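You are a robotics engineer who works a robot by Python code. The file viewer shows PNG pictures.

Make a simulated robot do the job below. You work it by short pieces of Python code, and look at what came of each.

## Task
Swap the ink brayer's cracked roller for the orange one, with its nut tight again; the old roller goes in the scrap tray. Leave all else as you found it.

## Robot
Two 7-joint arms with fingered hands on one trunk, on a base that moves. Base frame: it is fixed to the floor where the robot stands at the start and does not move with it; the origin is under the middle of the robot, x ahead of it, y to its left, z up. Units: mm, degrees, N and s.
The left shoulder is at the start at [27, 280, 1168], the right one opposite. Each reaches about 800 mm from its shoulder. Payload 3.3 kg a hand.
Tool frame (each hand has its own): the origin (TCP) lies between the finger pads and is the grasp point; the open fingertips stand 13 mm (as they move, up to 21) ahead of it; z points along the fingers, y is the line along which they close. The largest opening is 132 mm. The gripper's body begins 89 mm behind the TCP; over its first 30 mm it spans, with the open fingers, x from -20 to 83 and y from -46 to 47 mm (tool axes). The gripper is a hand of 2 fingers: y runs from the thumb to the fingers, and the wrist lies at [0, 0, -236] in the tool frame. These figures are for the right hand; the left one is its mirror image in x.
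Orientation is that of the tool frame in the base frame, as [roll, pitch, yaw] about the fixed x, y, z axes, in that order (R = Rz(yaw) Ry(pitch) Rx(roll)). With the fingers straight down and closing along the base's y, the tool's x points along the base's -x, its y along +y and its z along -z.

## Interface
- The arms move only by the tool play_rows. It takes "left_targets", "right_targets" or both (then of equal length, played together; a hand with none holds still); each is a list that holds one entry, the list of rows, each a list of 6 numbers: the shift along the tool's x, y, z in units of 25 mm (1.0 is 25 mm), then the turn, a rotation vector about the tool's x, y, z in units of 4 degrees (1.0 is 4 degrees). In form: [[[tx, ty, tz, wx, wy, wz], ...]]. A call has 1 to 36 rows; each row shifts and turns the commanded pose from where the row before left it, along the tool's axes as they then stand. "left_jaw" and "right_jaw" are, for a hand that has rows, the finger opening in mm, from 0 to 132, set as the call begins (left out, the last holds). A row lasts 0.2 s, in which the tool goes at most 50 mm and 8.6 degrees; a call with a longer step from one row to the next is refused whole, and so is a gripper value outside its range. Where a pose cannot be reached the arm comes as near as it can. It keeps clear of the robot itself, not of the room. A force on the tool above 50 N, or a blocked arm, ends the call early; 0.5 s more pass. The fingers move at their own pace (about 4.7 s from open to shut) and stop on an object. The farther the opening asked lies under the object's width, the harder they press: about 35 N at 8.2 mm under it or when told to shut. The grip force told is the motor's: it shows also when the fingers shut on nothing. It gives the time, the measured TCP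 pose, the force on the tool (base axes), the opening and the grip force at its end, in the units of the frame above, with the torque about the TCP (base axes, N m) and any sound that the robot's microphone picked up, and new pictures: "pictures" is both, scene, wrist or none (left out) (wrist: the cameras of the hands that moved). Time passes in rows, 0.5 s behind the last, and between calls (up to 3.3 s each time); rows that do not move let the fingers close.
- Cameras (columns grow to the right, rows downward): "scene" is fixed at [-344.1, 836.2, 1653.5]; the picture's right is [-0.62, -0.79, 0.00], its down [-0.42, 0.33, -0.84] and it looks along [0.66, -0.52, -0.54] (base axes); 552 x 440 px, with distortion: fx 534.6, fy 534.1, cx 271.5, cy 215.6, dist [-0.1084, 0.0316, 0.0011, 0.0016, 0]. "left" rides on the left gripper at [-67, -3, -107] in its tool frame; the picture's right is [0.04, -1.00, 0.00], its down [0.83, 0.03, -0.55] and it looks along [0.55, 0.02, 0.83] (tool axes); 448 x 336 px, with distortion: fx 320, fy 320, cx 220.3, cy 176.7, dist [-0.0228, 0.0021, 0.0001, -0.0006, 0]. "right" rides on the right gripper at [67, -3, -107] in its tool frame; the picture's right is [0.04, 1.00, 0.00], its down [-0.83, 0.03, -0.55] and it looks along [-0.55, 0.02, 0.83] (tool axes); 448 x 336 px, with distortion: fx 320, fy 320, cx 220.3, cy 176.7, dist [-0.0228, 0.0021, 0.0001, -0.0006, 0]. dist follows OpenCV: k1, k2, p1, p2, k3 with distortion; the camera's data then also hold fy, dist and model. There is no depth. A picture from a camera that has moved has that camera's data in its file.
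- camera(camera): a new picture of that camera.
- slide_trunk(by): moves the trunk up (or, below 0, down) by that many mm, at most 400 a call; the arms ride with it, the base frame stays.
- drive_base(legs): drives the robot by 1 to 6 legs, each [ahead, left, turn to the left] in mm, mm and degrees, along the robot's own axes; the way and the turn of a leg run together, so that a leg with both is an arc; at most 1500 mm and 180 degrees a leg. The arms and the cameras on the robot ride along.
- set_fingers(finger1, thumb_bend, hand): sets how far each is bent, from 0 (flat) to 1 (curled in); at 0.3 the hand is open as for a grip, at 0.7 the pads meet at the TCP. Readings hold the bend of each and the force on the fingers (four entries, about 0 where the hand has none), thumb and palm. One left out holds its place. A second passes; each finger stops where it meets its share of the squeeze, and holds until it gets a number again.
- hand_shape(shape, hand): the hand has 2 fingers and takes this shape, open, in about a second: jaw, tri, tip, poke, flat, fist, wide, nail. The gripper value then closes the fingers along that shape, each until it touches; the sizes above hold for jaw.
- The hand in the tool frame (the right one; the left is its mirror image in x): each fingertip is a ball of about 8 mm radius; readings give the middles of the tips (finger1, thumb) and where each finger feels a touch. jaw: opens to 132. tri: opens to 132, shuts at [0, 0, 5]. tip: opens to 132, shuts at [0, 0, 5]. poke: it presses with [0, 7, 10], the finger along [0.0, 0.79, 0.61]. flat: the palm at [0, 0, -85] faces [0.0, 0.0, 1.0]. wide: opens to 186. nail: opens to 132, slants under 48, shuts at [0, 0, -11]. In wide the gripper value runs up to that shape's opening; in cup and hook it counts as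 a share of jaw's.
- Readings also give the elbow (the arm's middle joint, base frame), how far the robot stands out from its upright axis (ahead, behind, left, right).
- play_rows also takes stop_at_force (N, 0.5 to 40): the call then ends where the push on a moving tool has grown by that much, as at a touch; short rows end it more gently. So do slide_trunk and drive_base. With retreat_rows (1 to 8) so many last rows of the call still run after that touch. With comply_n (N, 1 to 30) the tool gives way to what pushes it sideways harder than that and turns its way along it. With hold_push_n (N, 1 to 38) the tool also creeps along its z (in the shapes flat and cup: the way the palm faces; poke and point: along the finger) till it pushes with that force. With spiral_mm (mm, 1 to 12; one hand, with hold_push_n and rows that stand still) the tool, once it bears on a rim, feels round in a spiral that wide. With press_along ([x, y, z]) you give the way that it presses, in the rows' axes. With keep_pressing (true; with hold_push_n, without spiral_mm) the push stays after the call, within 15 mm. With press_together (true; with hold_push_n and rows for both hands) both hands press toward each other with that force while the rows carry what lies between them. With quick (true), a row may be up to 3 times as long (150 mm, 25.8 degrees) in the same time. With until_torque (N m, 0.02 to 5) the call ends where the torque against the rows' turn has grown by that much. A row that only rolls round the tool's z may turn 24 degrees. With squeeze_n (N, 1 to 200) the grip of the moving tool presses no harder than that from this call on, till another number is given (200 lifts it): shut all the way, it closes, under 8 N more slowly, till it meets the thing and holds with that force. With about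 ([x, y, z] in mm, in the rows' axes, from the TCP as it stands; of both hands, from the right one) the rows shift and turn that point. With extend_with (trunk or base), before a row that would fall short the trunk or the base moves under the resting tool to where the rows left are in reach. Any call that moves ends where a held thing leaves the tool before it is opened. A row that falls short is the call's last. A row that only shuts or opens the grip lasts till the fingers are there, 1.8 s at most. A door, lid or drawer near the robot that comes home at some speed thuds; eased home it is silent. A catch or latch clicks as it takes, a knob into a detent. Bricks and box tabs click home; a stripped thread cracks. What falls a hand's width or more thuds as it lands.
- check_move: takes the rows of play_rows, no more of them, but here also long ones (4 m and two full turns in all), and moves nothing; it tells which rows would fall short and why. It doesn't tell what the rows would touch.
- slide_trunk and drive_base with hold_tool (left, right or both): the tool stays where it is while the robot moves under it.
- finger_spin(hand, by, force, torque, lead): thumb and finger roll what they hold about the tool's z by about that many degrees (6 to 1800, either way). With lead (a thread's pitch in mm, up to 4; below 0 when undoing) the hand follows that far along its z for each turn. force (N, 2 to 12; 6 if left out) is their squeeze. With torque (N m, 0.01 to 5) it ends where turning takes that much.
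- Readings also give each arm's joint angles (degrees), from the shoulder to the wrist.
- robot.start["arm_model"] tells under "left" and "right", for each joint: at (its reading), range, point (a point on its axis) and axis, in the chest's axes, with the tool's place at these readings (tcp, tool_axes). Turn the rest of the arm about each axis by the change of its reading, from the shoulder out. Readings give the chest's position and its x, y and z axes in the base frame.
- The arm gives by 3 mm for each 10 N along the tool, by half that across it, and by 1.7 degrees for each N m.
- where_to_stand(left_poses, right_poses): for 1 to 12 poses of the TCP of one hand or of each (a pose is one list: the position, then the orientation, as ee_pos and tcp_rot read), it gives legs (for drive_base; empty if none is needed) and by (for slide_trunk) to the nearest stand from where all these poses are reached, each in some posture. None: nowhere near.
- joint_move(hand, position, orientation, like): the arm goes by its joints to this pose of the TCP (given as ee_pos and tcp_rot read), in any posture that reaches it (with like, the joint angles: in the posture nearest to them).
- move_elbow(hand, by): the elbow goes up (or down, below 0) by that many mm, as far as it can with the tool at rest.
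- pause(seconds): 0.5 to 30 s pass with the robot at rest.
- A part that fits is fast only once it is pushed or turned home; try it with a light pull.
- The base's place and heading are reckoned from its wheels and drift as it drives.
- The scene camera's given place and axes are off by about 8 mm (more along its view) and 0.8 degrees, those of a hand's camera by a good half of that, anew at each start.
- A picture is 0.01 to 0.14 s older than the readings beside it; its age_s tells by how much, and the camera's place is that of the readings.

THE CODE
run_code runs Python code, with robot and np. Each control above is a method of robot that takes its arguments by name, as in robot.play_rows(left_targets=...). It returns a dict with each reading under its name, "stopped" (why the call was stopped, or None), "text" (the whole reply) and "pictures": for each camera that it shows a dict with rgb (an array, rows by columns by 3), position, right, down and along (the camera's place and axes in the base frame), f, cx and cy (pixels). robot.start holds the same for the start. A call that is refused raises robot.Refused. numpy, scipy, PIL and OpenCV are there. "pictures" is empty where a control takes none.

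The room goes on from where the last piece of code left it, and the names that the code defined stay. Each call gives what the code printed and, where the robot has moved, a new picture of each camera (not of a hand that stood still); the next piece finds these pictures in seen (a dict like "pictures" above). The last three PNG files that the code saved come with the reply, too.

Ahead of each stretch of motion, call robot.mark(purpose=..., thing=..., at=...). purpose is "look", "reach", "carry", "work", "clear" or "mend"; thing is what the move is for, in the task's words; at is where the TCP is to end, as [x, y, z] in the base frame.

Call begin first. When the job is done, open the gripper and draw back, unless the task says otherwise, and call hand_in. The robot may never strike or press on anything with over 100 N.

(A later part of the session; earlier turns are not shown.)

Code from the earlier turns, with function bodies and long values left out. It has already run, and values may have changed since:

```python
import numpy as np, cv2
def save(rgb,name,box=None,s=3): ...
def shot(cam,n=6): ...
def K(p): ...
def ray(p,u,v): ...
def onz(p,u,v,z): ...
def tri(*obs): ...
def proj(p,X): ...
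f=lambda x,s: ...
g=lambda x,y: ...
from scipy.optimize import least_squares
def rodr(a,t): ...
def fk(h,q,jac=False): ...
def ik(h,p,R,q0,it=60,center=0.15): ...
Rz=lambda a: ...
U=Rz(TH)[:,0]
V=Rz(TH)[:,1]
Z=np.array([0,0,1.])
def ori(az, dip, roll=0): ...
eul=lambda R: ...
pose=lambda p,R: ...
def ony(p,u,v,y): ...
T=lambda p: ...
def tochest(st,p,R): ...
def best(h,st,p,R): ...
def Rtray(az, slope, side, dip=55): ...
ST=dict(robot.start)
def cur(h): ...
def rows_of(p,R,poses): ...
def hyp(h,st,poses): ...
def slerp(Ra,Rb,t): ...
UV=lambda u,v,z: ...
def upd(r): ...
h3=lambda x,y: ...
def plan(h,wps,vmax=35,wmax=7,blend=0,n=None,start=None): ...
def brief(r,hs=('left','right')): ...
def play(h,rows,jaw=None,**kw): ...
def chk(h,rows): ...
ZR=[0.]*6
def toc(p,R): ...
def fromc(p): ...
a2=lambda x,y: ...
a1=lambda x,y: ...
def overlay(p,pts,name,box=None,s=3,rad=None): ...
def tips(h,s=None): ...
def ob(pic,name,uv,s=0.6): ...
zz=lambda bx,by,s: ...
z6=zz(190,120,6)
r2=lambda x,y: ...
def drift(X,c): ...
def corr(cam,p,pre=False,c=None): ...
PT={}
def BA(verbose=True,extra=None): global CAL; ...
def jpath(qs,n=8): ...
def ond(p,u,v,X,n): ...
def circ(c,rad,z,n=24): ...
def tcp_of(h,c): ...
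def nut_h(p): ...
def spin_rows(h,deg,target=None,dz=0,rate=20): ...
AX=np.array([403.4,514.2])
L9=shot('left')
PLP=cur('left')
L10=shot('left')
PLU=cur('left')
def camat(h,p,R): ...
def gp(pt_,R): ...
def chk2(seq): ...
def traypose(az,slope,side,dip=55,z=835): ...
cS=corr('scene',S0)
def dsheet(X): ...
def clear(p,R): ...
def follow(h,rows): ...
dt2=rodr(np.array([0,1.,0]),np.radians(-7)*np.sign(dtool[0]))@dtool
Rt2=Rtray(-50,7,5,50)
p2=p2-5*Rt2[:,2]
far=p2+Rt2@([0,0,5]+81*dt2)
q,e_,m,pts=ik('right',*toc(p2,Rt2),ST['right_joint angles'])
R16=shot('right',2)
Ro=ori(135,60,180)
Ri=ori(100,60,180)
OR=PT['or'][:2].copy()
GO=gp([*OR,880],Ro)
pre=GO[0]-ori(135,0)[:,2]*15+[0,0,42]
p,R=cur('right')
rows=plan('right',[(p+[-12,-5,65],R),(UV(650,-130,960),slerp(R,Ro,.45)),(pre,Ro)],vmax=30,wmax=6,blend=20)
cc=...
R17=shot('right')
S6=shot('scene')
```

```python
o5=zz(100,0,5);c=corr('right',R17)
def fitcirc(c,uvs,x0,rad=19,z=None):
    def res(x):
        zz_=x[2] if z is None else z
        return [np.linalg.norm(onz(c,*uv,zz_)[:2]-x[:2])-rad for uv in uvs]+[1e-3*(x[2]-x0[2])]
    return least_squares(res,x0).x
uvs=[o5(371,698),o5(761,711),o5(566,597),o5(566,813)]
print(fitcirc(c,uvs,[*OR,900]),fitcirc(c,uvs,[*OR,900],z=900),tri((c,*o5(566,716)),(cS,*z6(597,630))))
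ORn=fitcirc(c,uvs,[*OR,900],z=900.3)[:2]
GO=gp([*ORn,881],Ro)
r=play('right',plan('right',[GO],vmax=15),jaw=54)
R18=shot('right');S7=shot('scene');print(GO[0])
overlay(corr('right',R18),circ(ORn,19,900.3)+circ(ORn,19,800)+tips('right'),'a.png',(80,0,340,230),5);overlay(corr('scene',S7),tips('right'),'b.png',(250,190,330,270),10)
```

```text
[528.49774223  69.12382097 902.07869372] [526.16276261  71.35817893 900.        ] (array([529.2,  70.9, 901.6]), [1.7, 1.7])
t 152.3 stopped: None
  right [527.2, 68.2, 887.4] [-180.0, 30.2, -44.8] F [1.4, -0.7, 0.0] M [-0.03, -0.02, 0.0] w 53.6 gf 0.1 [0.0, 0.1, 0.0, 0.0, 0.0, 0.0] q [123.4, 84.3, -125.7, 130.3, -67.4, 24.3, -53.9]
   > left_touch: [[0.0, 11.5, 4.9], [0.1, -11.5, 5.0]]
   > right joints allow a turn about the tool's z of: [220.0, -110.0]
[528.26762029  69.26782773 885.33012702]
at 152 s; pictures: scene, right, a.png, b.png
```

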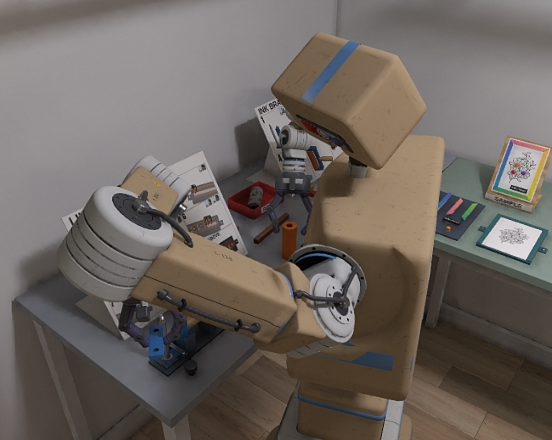

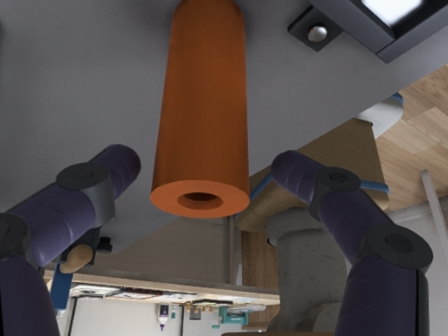

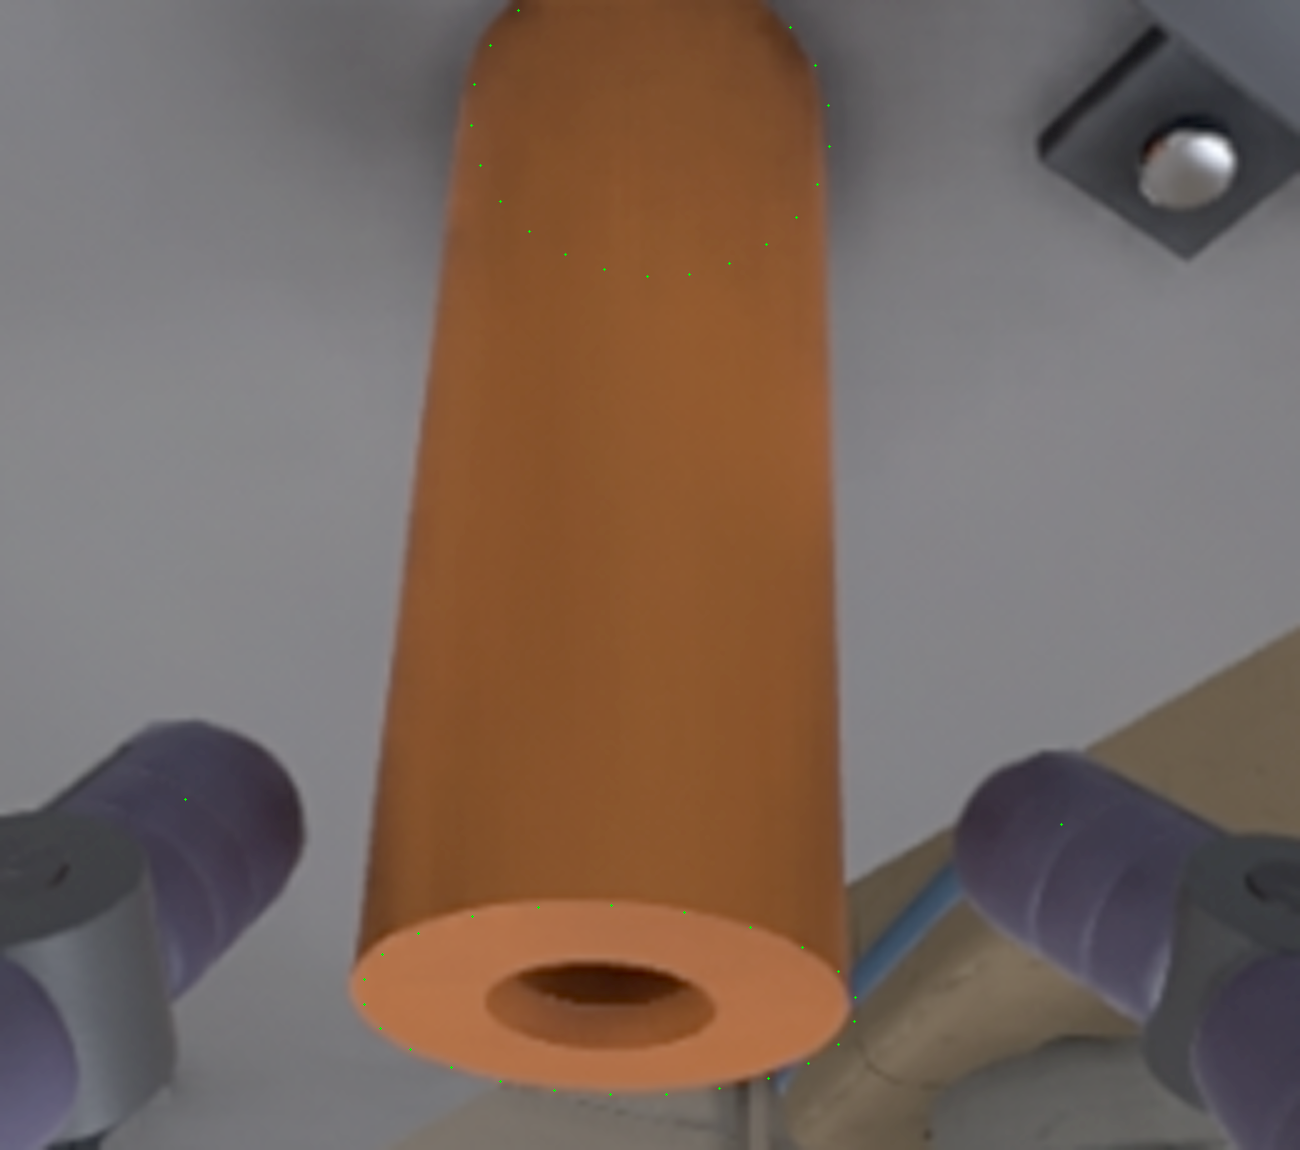

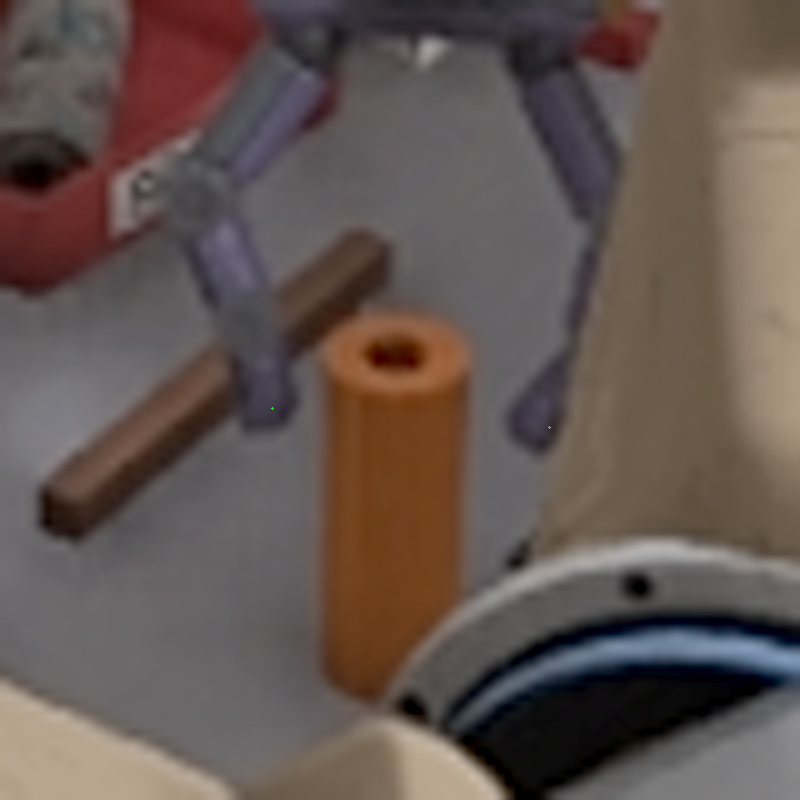

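```python
r=play('right',[[0.4/25,-1.6/25,0,0,0,0]]+[ZR]*2,jaw=0,squeeze_n=25);OP=cur('right')
R19=shot('right',3)
if 30<r['right_grip_width']<36:
    hb=OP[0][2]-800   # TCP above the roller's lower end
    tg=gp([*AX,0],Ri)[0];tg[2]=947+hb
    rows=plan('right',[(OP[0]+[0,0,45],Ro),(UV(545,130,1005),slerp(Ro,Ri,.5)),(tg-110*V+[0,0,10],Ri),(tg+[0,0,5],Ri),(tg,Ri)],vmax=32,wmax=6,blend=15)
    for a,b in follow('right',rows):print(T(a),(a[2]-hb).round(),end='; ')
    cc=robot.check_move(right_targets=[rows+rows_of(tg,Ri,[(tg-[0,0,130],Ri)])])['text'];print(cc)
    if cc.startswith('every'):
        robot.mark(purpose='carry',thing='orange roller',at=[float(x) for x in tg-[0,0,128]])
        r=play('right',rows);print(tg)
L13=shot('left');R20=shot('right')
overlay(corr('left',L13),circ(AX,19,946.5)+[[*AX,935.5]],'a.png',(130,220,340,336),6)
overlay(corr('right',R20),circ(AX,19,947)+circ(AX,19,1047),'b.png',(80,0,340,230),4)
overlay(R19,[],'c.png',(80,0,340,230),4)
```

```text
t 153.4 stopped: None
  right [528.8, 70.4, 885.9] [-179.7, 30.0, -44.7] F [0.5, -0.8, -0.3] M [0.0, 0.03, -0.03] w 32.8 gf 21.8 [1.4, 0.0, 0.0, 0.0, 1.0, 0.1] q [123.1, 83.9, -125.9, 130.0, -66.9, 24.0, -53.9]
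   > left_mean force: [0.18, -0.05, -0.22]
   > left_touch: [[-0.1, 12.3, 4.5], [0.6, -11.6, 4.8]]
   > right_mean force: [0.12, 0.21, -0.04]
   > right_touch: [[1.3, 17.9, 4.9], [1.4, -19.8, 3.2]]
   > right joints allow a turn about the tool's z of: [220.0, -110.0]
[531. -50.] 810.0; [531. -49.] 831.0; [533. -30.] 853.0; [535.  -2.] 865.0; [537.  26.] 877.0; [539.  55.] 888.0; [541.  83.] 900.0; [543. 111.] 911.0; [542. 140.] 921.0; [536. 169.] 928.0; [530. 199.] 935.0; [524. 228.] 941.0; [517. 257.] 948.0; [511. 287.] 954.0; [509. 317.] 956.0; [509. 348.] 955.0; [509. 378.] 953.0; [509. 399.] 951.0; [509. 408.] 947.0; every row is in reach
right fingertips at the last pose, as now bent (base frame): [[379.0, 510.0, 897.0], [431.0, 518.0, 898.0]]
t 158.2 stopped: None
  right [406.1, 513.8, 1032.4] [179.8, 30.1, -80.2] F [0.4, -0.3, -1.1] M [0.01, 0.01, -0.02] w 32.2 gf 25.2 [23.1, 0.0, 0.0, 0.1, 22.1, 0.0] q [125.5, -6.1, -100.8, 92.0, -47.9, 14.0, 42.8]
   > left_touch: [[-0.2, 12.5, 4.2], [0.0, -11.7, 4.6]]
   > right_touch: [[1.9, 18.1, 4.2], [0.9, -19.8, 3.4]]
   > right joints allow a turn about the tool's z of: [140.0, -190.0]
[ 403.83412044  511.73798062 1032.9       ]
at 158 s; pictures: scene, right, a.png, b.png, c.png
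```

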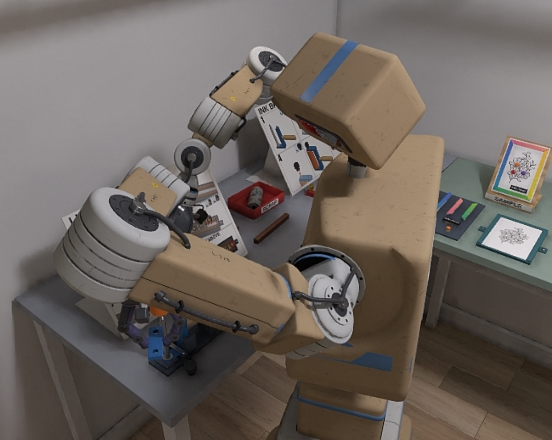

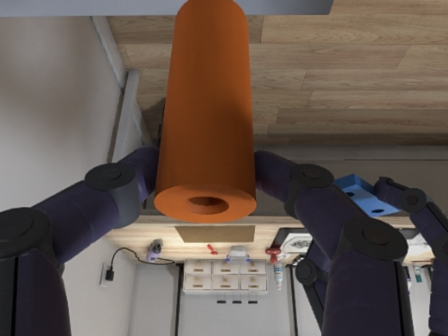

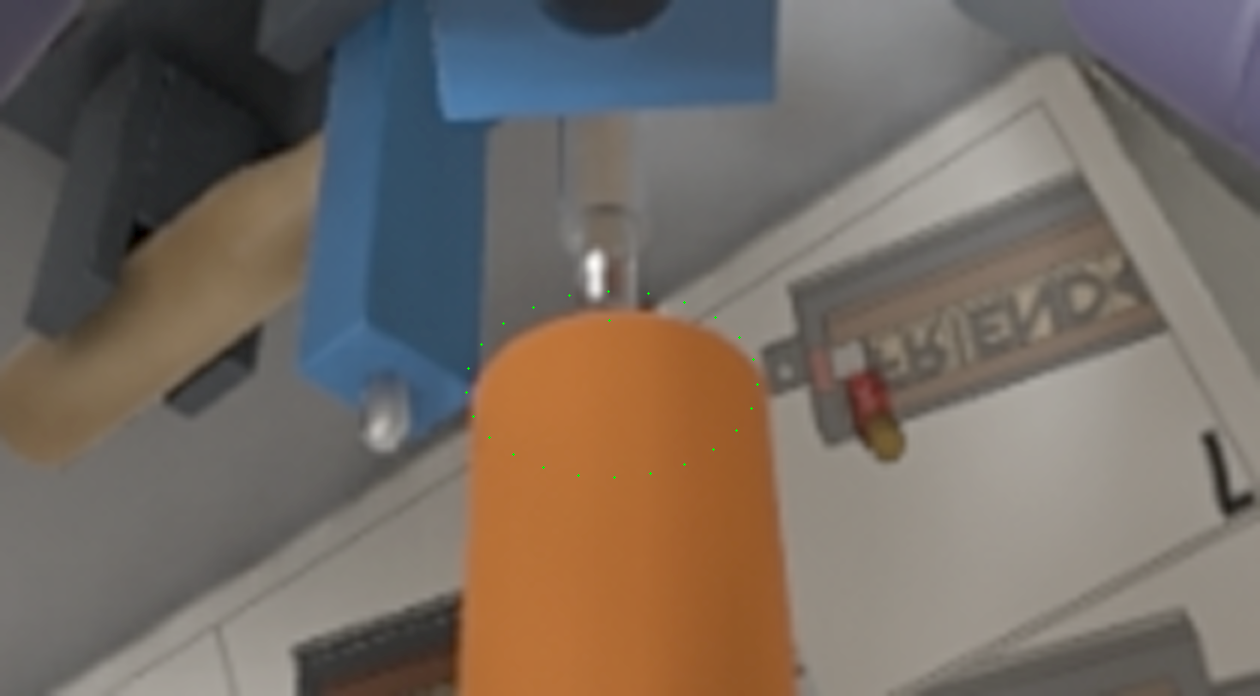

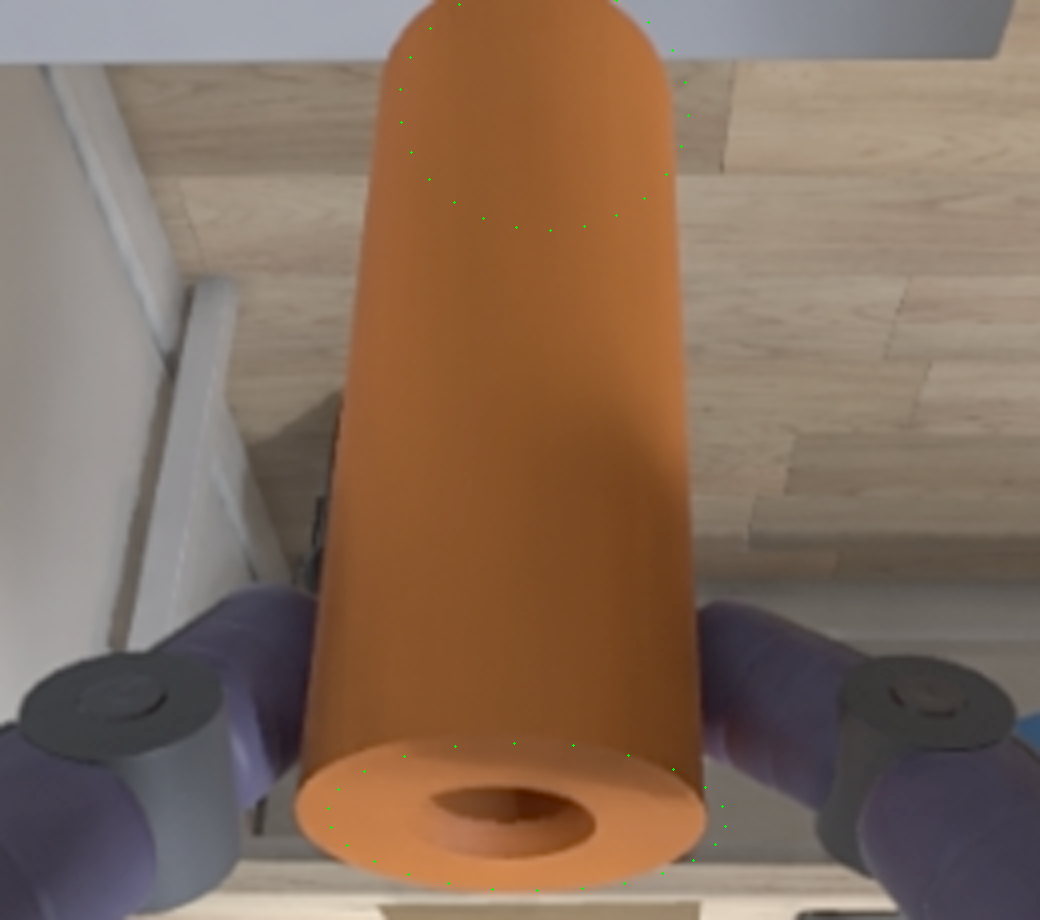

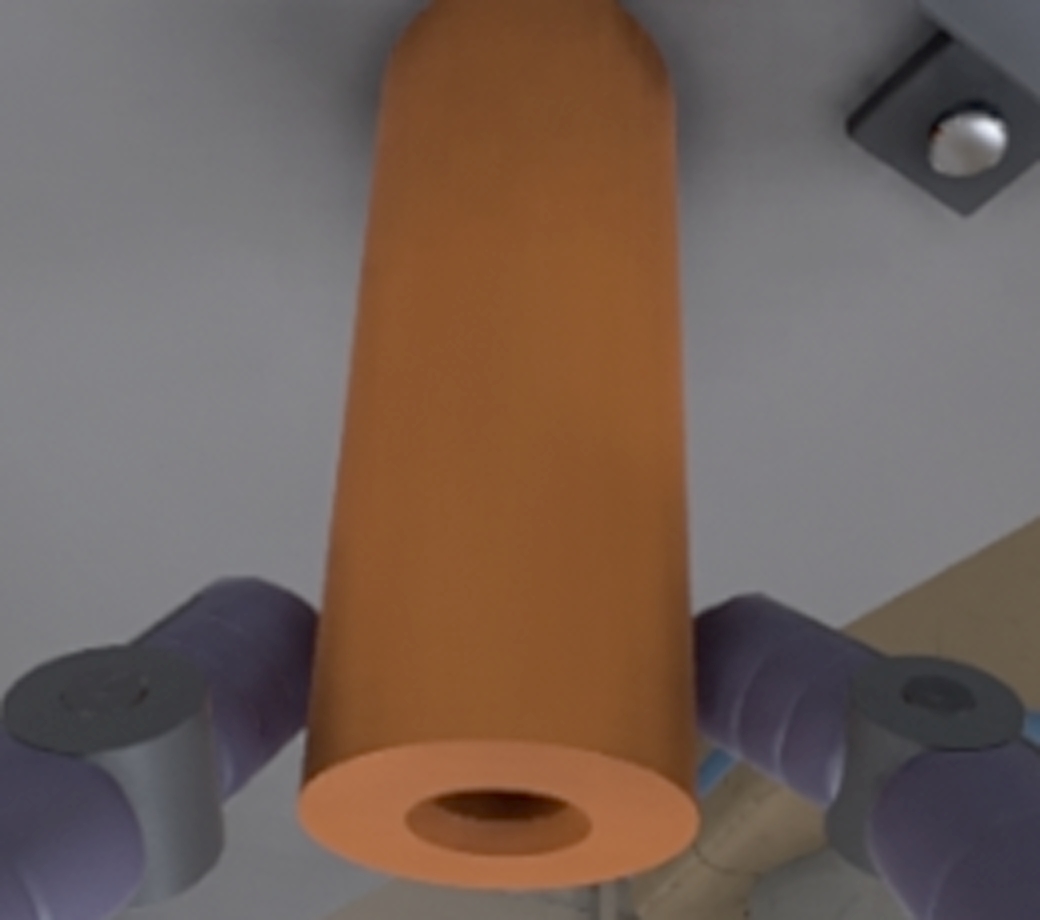

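```python
p,R=cur('right');p1=p-2.3*U
ps=[(p1-[0,0,3],R)]+[(p1-[0,0,d],R) for d in list(range(7,27,4))+list(range(28,119,10))+list(np.arange(121,136,2.))]
r=play('right',rows_of(p,R,ps),stop_at_force=4)
L14=shot('left');R21=shot('right')
overlay(corr('left',L14),circ(AX,19,918.5)+[[*AX,935.5]],'a.png',(130,220,340,336),6)
overlay(corr('right',R21),circ(AX,19,918.5)+[[*AX,935.5]],'b.png',(60,100,380,300),4)
```

```text
t 160.6 stopped: stopped in row 8 (right hand): the force on the tool changed by as much as was asked; the commanded pose now lies on the row's line, as far along as the tool got
  right [402.2, 510.1, 1002.6] [179.9, 29.9, -80.0] F [0.0, 0.2, -1.5] M [0.05, -0.01, 0.01] w 32.4 gf 24.8 [24.2, 0.0, 0.1, 0.1, 23.3, 0.0] q [122.1, -6.5, -102.1, 94.5, -47.0, 9.2, 43.2]
   > left_touch: [[0.4, 12.1, 4.4], [0.3, -11.8, 5.2]]
   > right_touch: [[1.0, 18.4, 4.2], [1.0, -18.7, 2.5]]
   > right joints allow a turn about the tool's z of: [140.0, -150.0]
   > stopped in row 8 (right hand): the force on the tool changed by as much as was asked; the commanded pose now lies on the row's line, as far along as the tool got
at 161 s; pictures: scene, right, a.png, b.png
```

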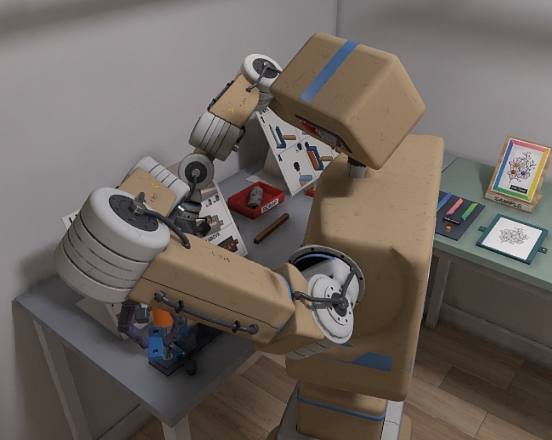

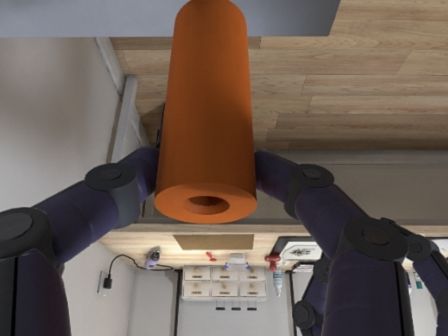

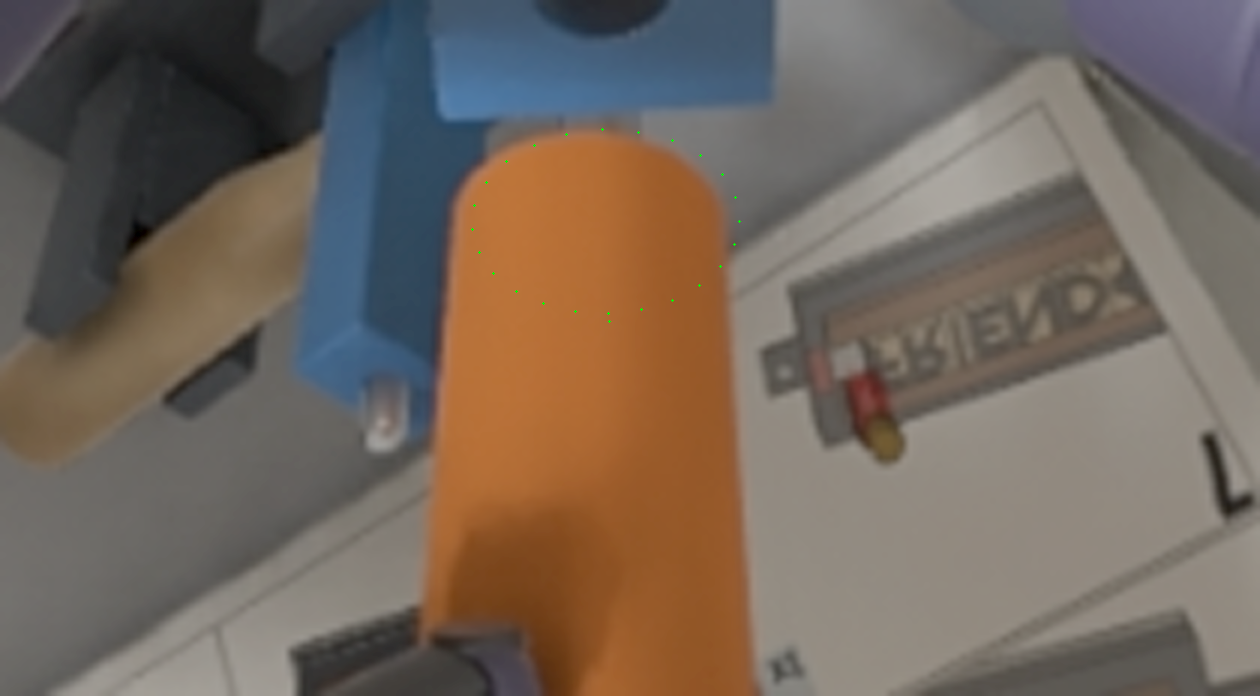

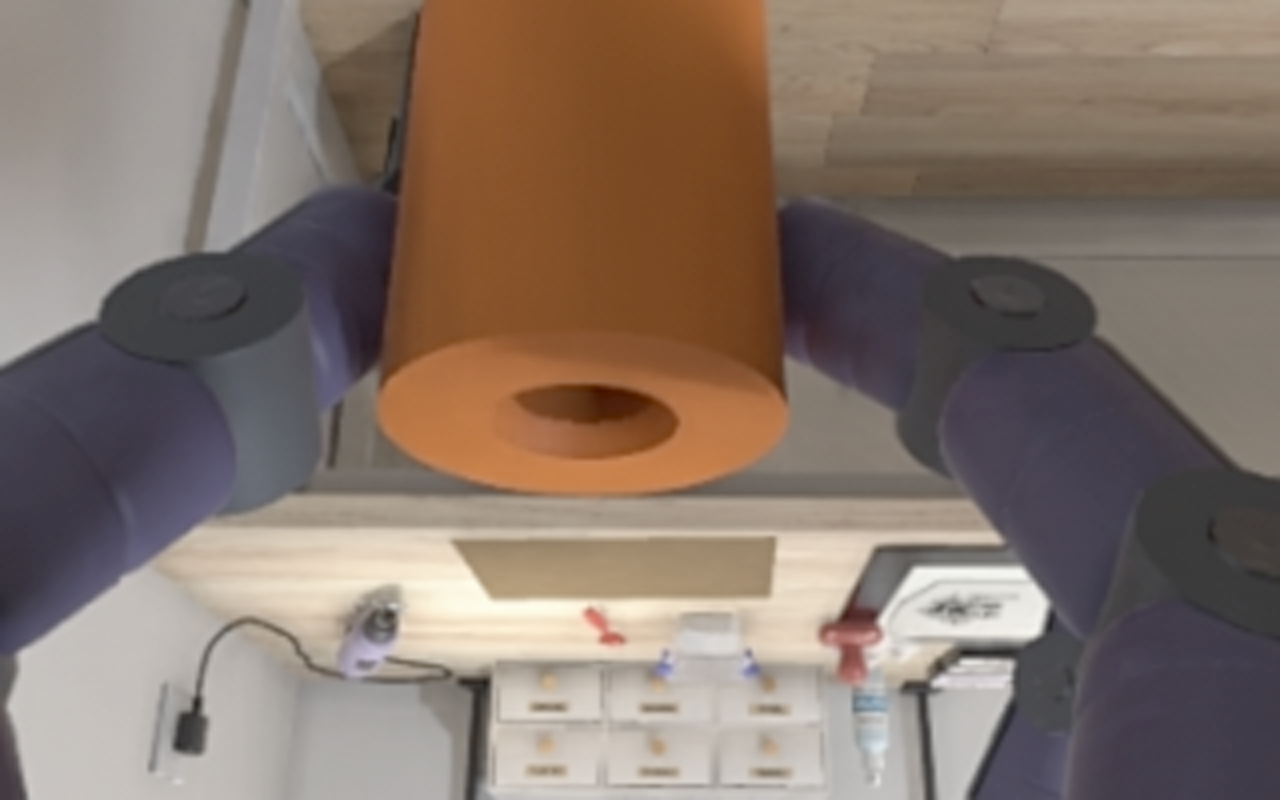

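```python
k4=zz(60,100,4)
print(fitcirc(corr('right',R21),[k4(377,406),k4(788,416),k4(583,336),k4(583,493)],[*AX,1017]))
p,R=cur('right');p1=p+[1.2,2.6,0]
ps=[(p1+[0,0,0.5],R)]+[(p1-[0,0,d],R) for d in [1,3,5,8,12]+list(range(20,91,10))+list(np.arange(92,105,2.))]
r=play('right',rows_of(p,R,ps),stop_at_force=5)
L14=shot('left');R21=shot('right')
overlay(corr('left',L14),circ(AX,19,918.5)+[[*AX,935.5]],'a.png',(130,220,340,336),6)
overlay(corr('right',R21),circ(AX,19,918.5)+[[*AX,935.5]],'b.png',(60,100,380,300),4)
```

```text
[ 401.48190653  507.97922089 1019.21476135]
t 166.9 stopped: stopped in row 21 (right hand): the force on the tool changed by as much as was asked; the commanded pose now lies on the row's line, as far along as the tool got
  right [403.4, 513.8, 901.9] [179.8, 30.1, -80.2] F [0.1, 2.2, 0.8] M [0.01, 0.0, 0.03] w 32.4 gf 24.5 [24.5, 0.0, 0.1, 0.0, 23.9, 0.1] q [109.9, -9.8, -111.4, 93.5, -40.5, -2.6, 39.1]
   > left_touch: [[0.2, 11.6, 5.2], [-0.1, -11.8, 4.6]]
   > right_touch: [[1.7, 18.0, 3.7], [1.2, -19.2, 3.2]]
   > right joints allow a turn about the tool's z of: [160.0, -60.0]
   > stopped in row 21 (right hand): the force on the tool changed by as much as was asked; the commanded pose now lies on the row's line, as far along as the tool got
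at 167 s; pictures: scene, right, a.png, b.png
```

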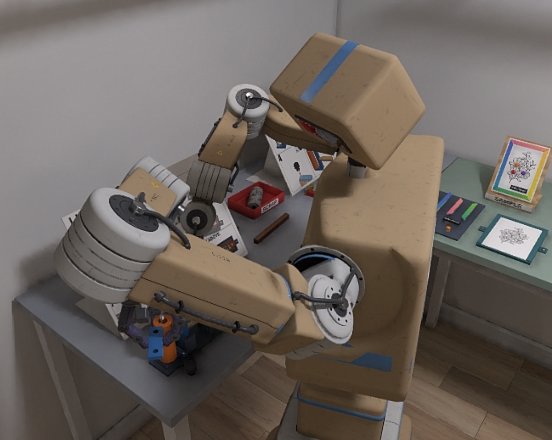

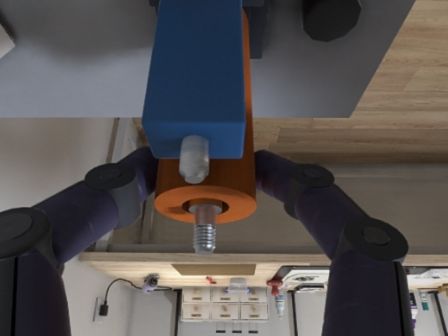

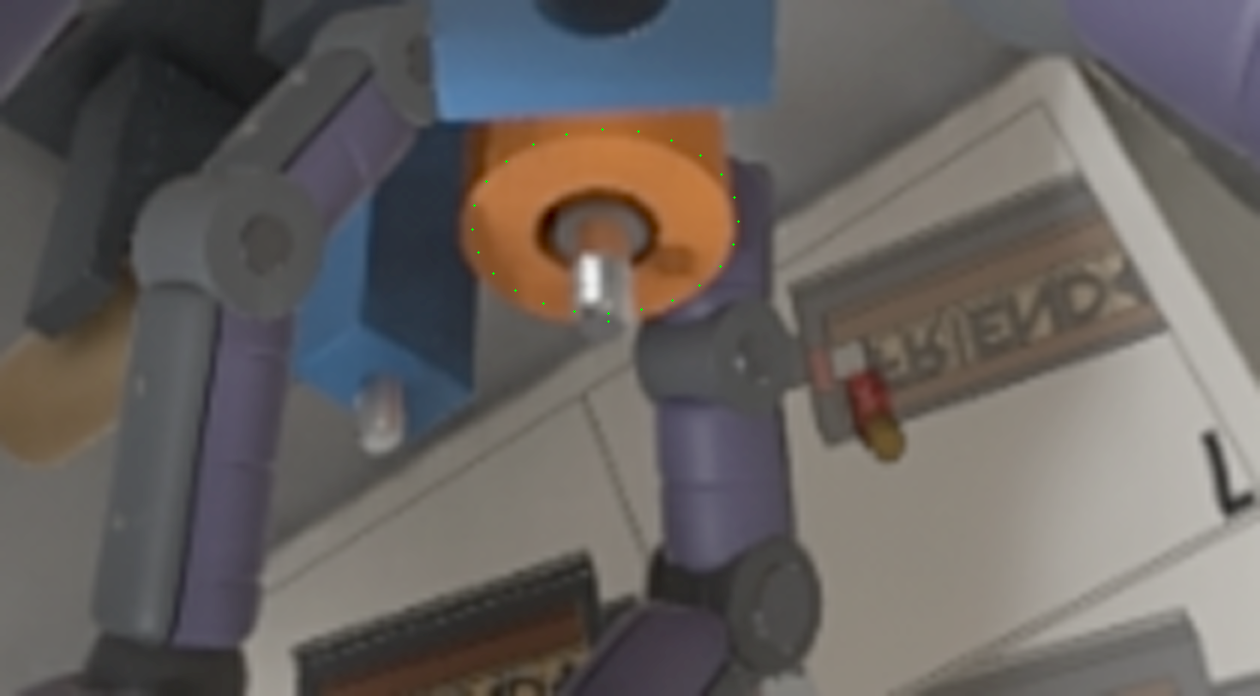

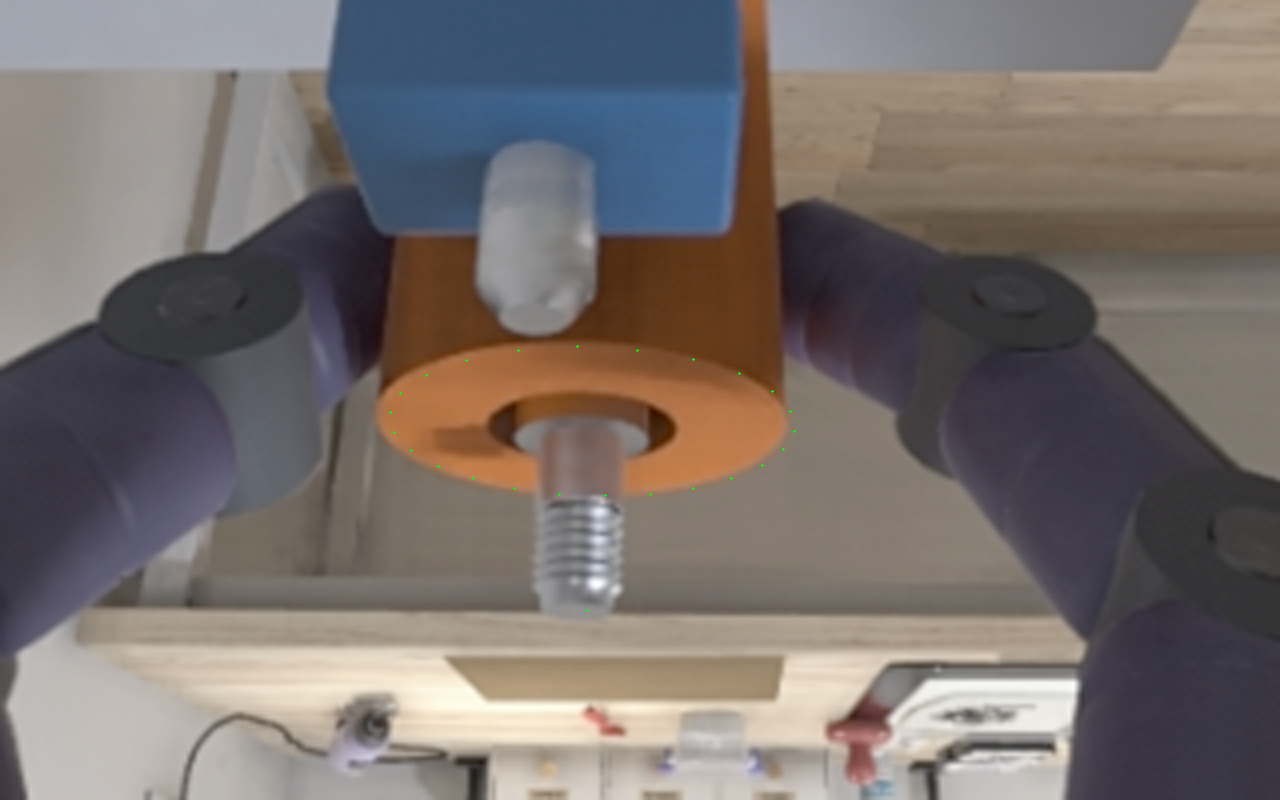

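```python
RW=(UV(515,235,955),ori(100,58,180))
robot.mark(purpose='clear',thing='orange roller',at=[float(x) for x in RW[0]])
r=play('right',[ZR],jaw=56)
if r['right_grip_width']>48:
    p,R=cur('right')
    rr=plan('right',[(p-30*V+[0,0,22],R),RW],vmax=28,blend=10)
    lr=[ZR]*3+plan('left',[(PLU[0]+[0,0,12],PLU[1]),(PLU[0]-[0,0,3],PLU[1])],vmax=25,wmax=7,blend=10)
    n=max(len(lr),len(rr));lr+=[ZR]*(n-len(lr));rr+=[ZR]*(n-len(rr))
    cc=robot.check_move(left_targets=[lr],right_targets=[rr])['text'];print(n,cc)
    if cc.startswith('every'):
        robot.mark(purpose='carry',thing="brayer's blue arm",at=[float(x) for x in PLP[0]])
        r=upd(robot.play_rows(left_targets=[lr],right_targets=[rr]));brief(r)
L15=shot('left');R22=shot('right')
overlay(L15,[],'a.png',(110,0,350,260),4)
overlay(L10,[],'b.png',(110,0,350,260),4)
overlay(R22,[],'c.png',(160,160,290,270),8)
```

```text
t 168.1 stopped: None
  right [403.8, 513.5, 901.4] [179.8, 30.0, -80.1] F [-0.2, 0.7, 0.0] M [0.04, 0.0, -0.03] w 56.9 gf 0.2 [0.1, 0.1, 0.1, 0.1, 0.0, 0.1] q [109.8, -9.7, -111.4, 93.5, -40.5, -2.5, 39.0]
   > left_mean force: [-0.07, 0.01, -0.65]
   > left_touch: [[0.6, 12.2, 4.9], [-0.5, -13.4, 5.5]]
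   > right_mean force: [0.15, 0.66, 0.78]
   > right joints allow a turn about the tool's z of: [160.0, -60.0]
13 every row is in reach
left fingertips at the last pose, as now bent (base frame): [[393.0, 489.0, 945.0], [426.0, 496.0, 945.0]]
right fingertips at the last pose, as now bent (base frame): [[412.0, 341.0, 952.0], [484.0, 354.0, 952.0]]
t 171.8 stopped: None
  left [409.9, 492.3, 950.9] [-179.8, 0.1, -76.9] F [0.2, -1.1, -0.4] M [-0.01, 0.01, 0.02] w 18.9 gf 16.3 [15.9, 0.0, 0.0, 0.0, 15.7, 0.0] q [127.9, 5.7, -117.8, 104.8, -58.3, 28.4, -11.2]
  right [448.4, 345.1, 954.8] [179.9, 32.0, -80.4] F [0.1, 0.2, 0.3] M [-0.01, -0.01, -0.01] w 56.1 gf 0.0 [0.1, 0.0, 0.0, 0.1, 0.0, 0.0] q [120.2, 24.0, -109.1, 135.5, -43.6, -9.1, 43.5]
   > left_touch: [[0.1, 11.9, 5.2], [-0.1, -11.9, 4.9]]
   > left joints allow a turn about the tool's z of: [170.0, -190.0]
   > right joints allow a turn about the tool's z of: [130.0, -210.0]
at 172 s; pictures: scene, right, left, a.png, b.png, c.png
```

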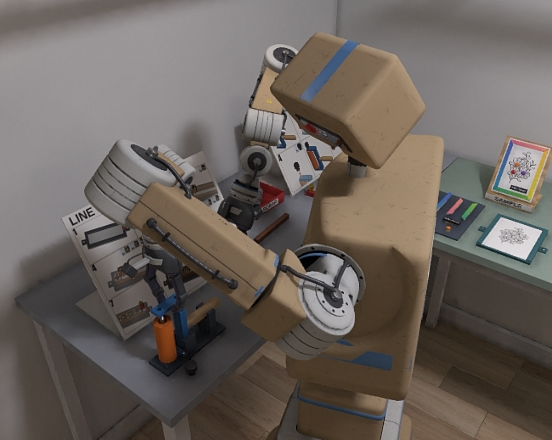

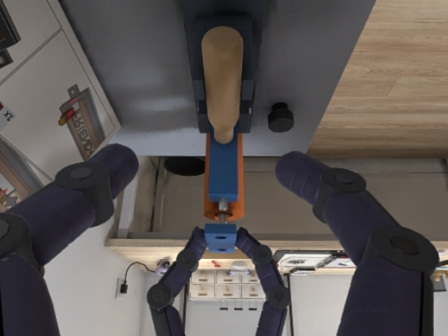

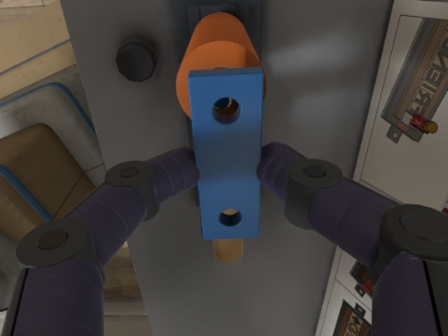

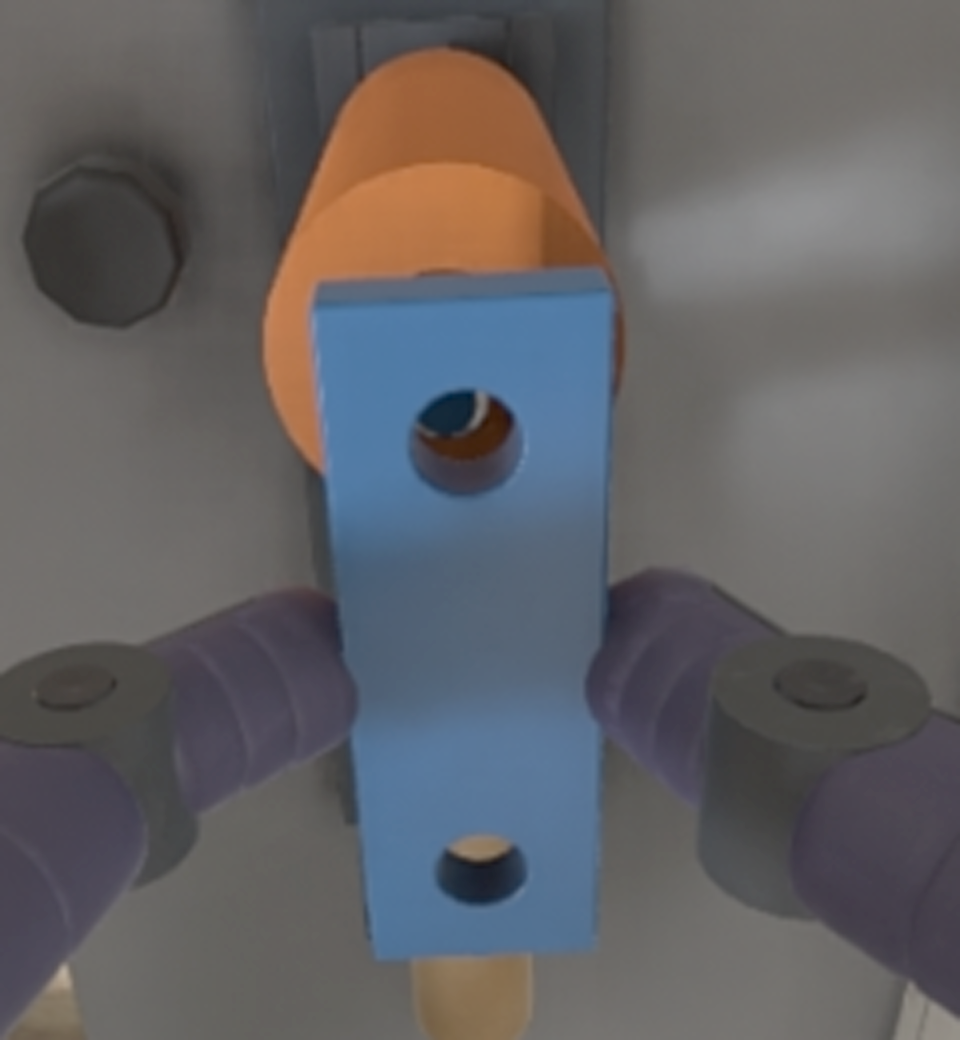

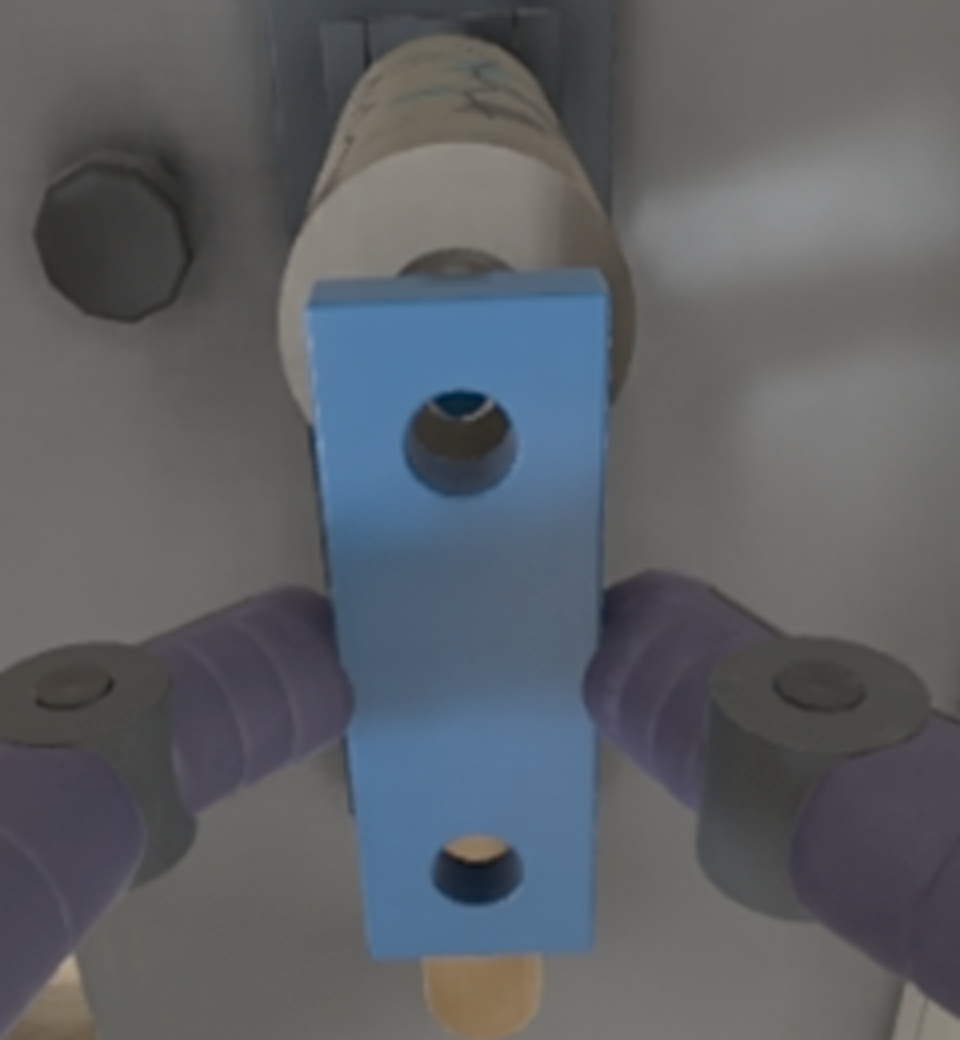

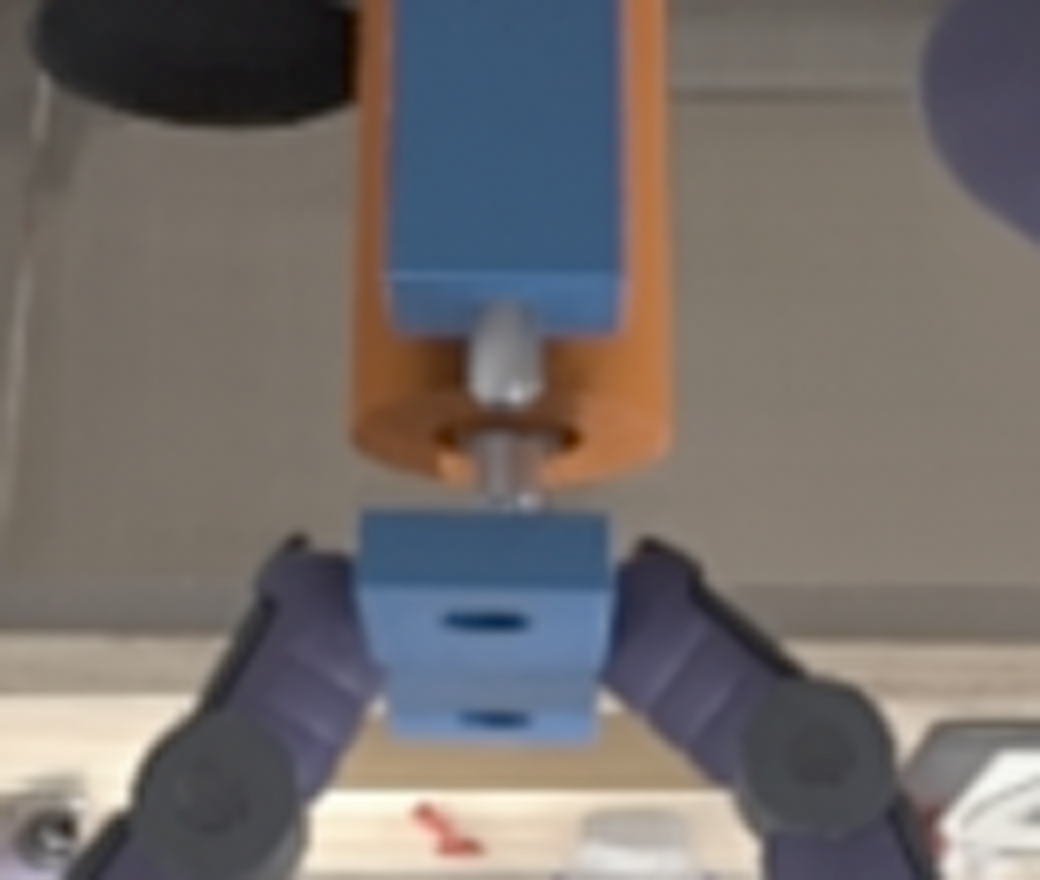

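```python
overlay(L15,[],'a.png',(200,85,250,135),16)
overlay(L9,[],'b.png',(200,90,250,140),16)
p,R=cur('left')
for zz9 in (925.9,926.8):
    c9=camat('left',[0,0,zz9],PLP[1]);c15=camat('left',[0,0,p[2]],R)
    a=onz(c9,226.0,129.8,935.5);b=onz(c15,222.8,108.9,935.5);print((b-a)@U,(b-a)@V)
c=corr('right',R22);q8=zz(160,160,8)
for n,xy,X in [('pin',(506,395),AX-46*V[:2]),('pinhole',(485,621),AX-46*V[:2]),('stud',(509,490),AX),('hole',(494,719),AX)]:
    x=ond(c,*q8(*xy),[*X,0],V);print(n,(x@U).round(1),x[2].round(1))
```

```text
-0.8554515762165297 -3.02712512381422
-0.8597667915722338 -2.5965059822441
pin 506.8 928.3
pinhole 508.6 951.2
stud 506.3 924.1
hole 507.8 950.8
at 172 s; pictures: a.png, b.png
```

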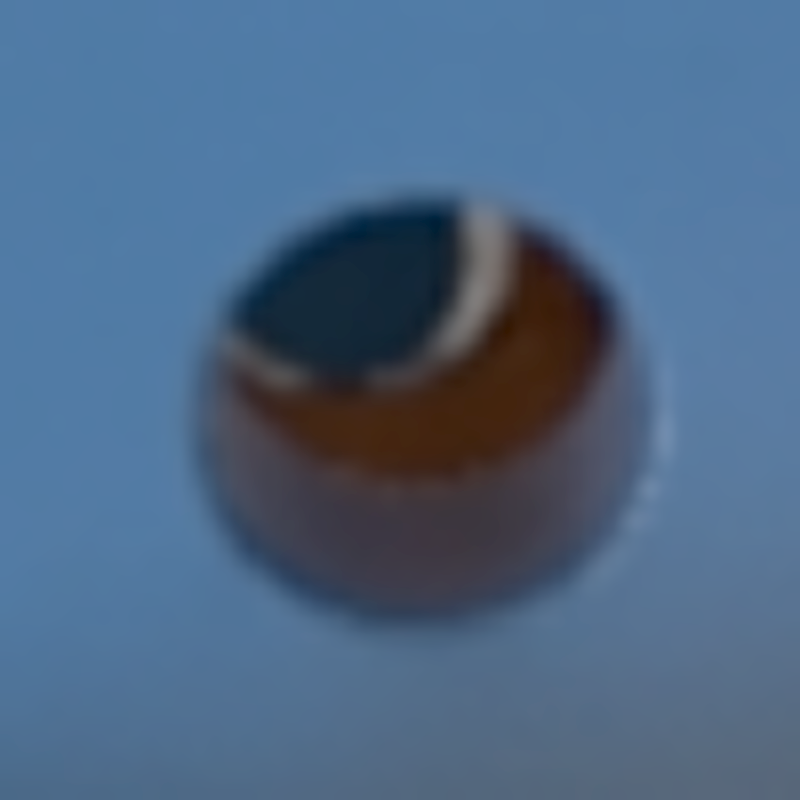

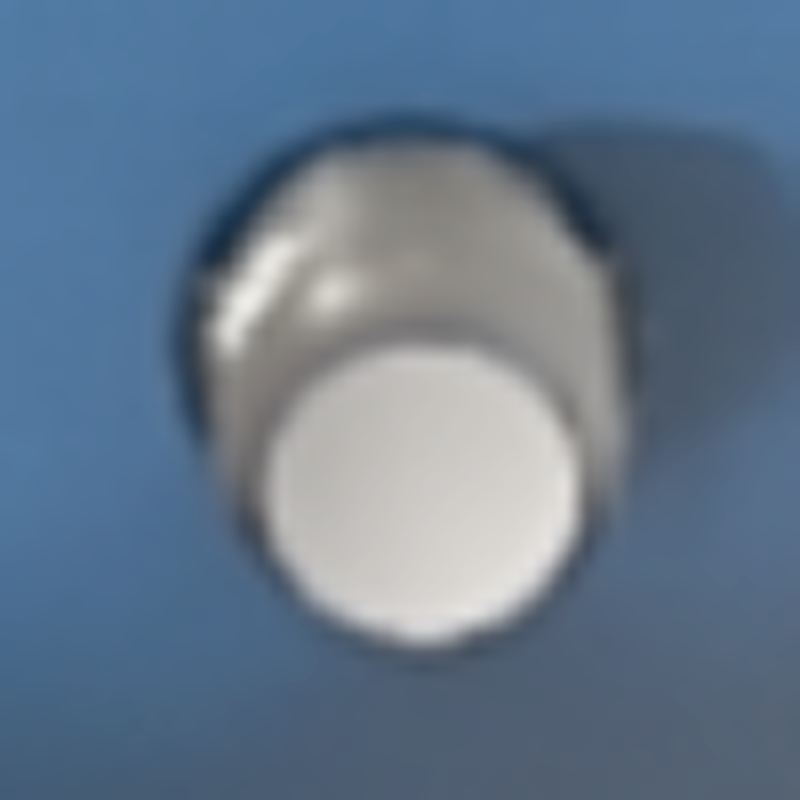

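```python
p,R=cur('left')
r=play('left',plan('left',[(p-1.6*U-2.4*V-6*Z,R)]))
L16=shot('left');R23=shot('right')
overlay(L16,[],'a.png',(200,85,250,135),16)
overlay(R23,[],'c.png',(160,160,290,270),8)
```

```text
t 172.6 stopped: None
  left [407.9, 489.9, 942.8] [-179.9, 0.2, -76.9] F [-0.3, -0.3, 0.1] M [-0.02, 0.01, 0.02] w 18.8 gf 15.7 [15.9, 0.0, 0.0, 0.0, 15.8, 0.0] q [127.1, 5.4, -117.8, 105.2, -58.1, 27.4, -10.5]
   > left_touch: [[0.8, 13.2, 4.6], [-0.2, -11.8, 4.7]]
   > left joints allow a turn about the tool's z of: [170.0, -190.0]
at 173 s; pictures: scene, left, a.png, c.png
```

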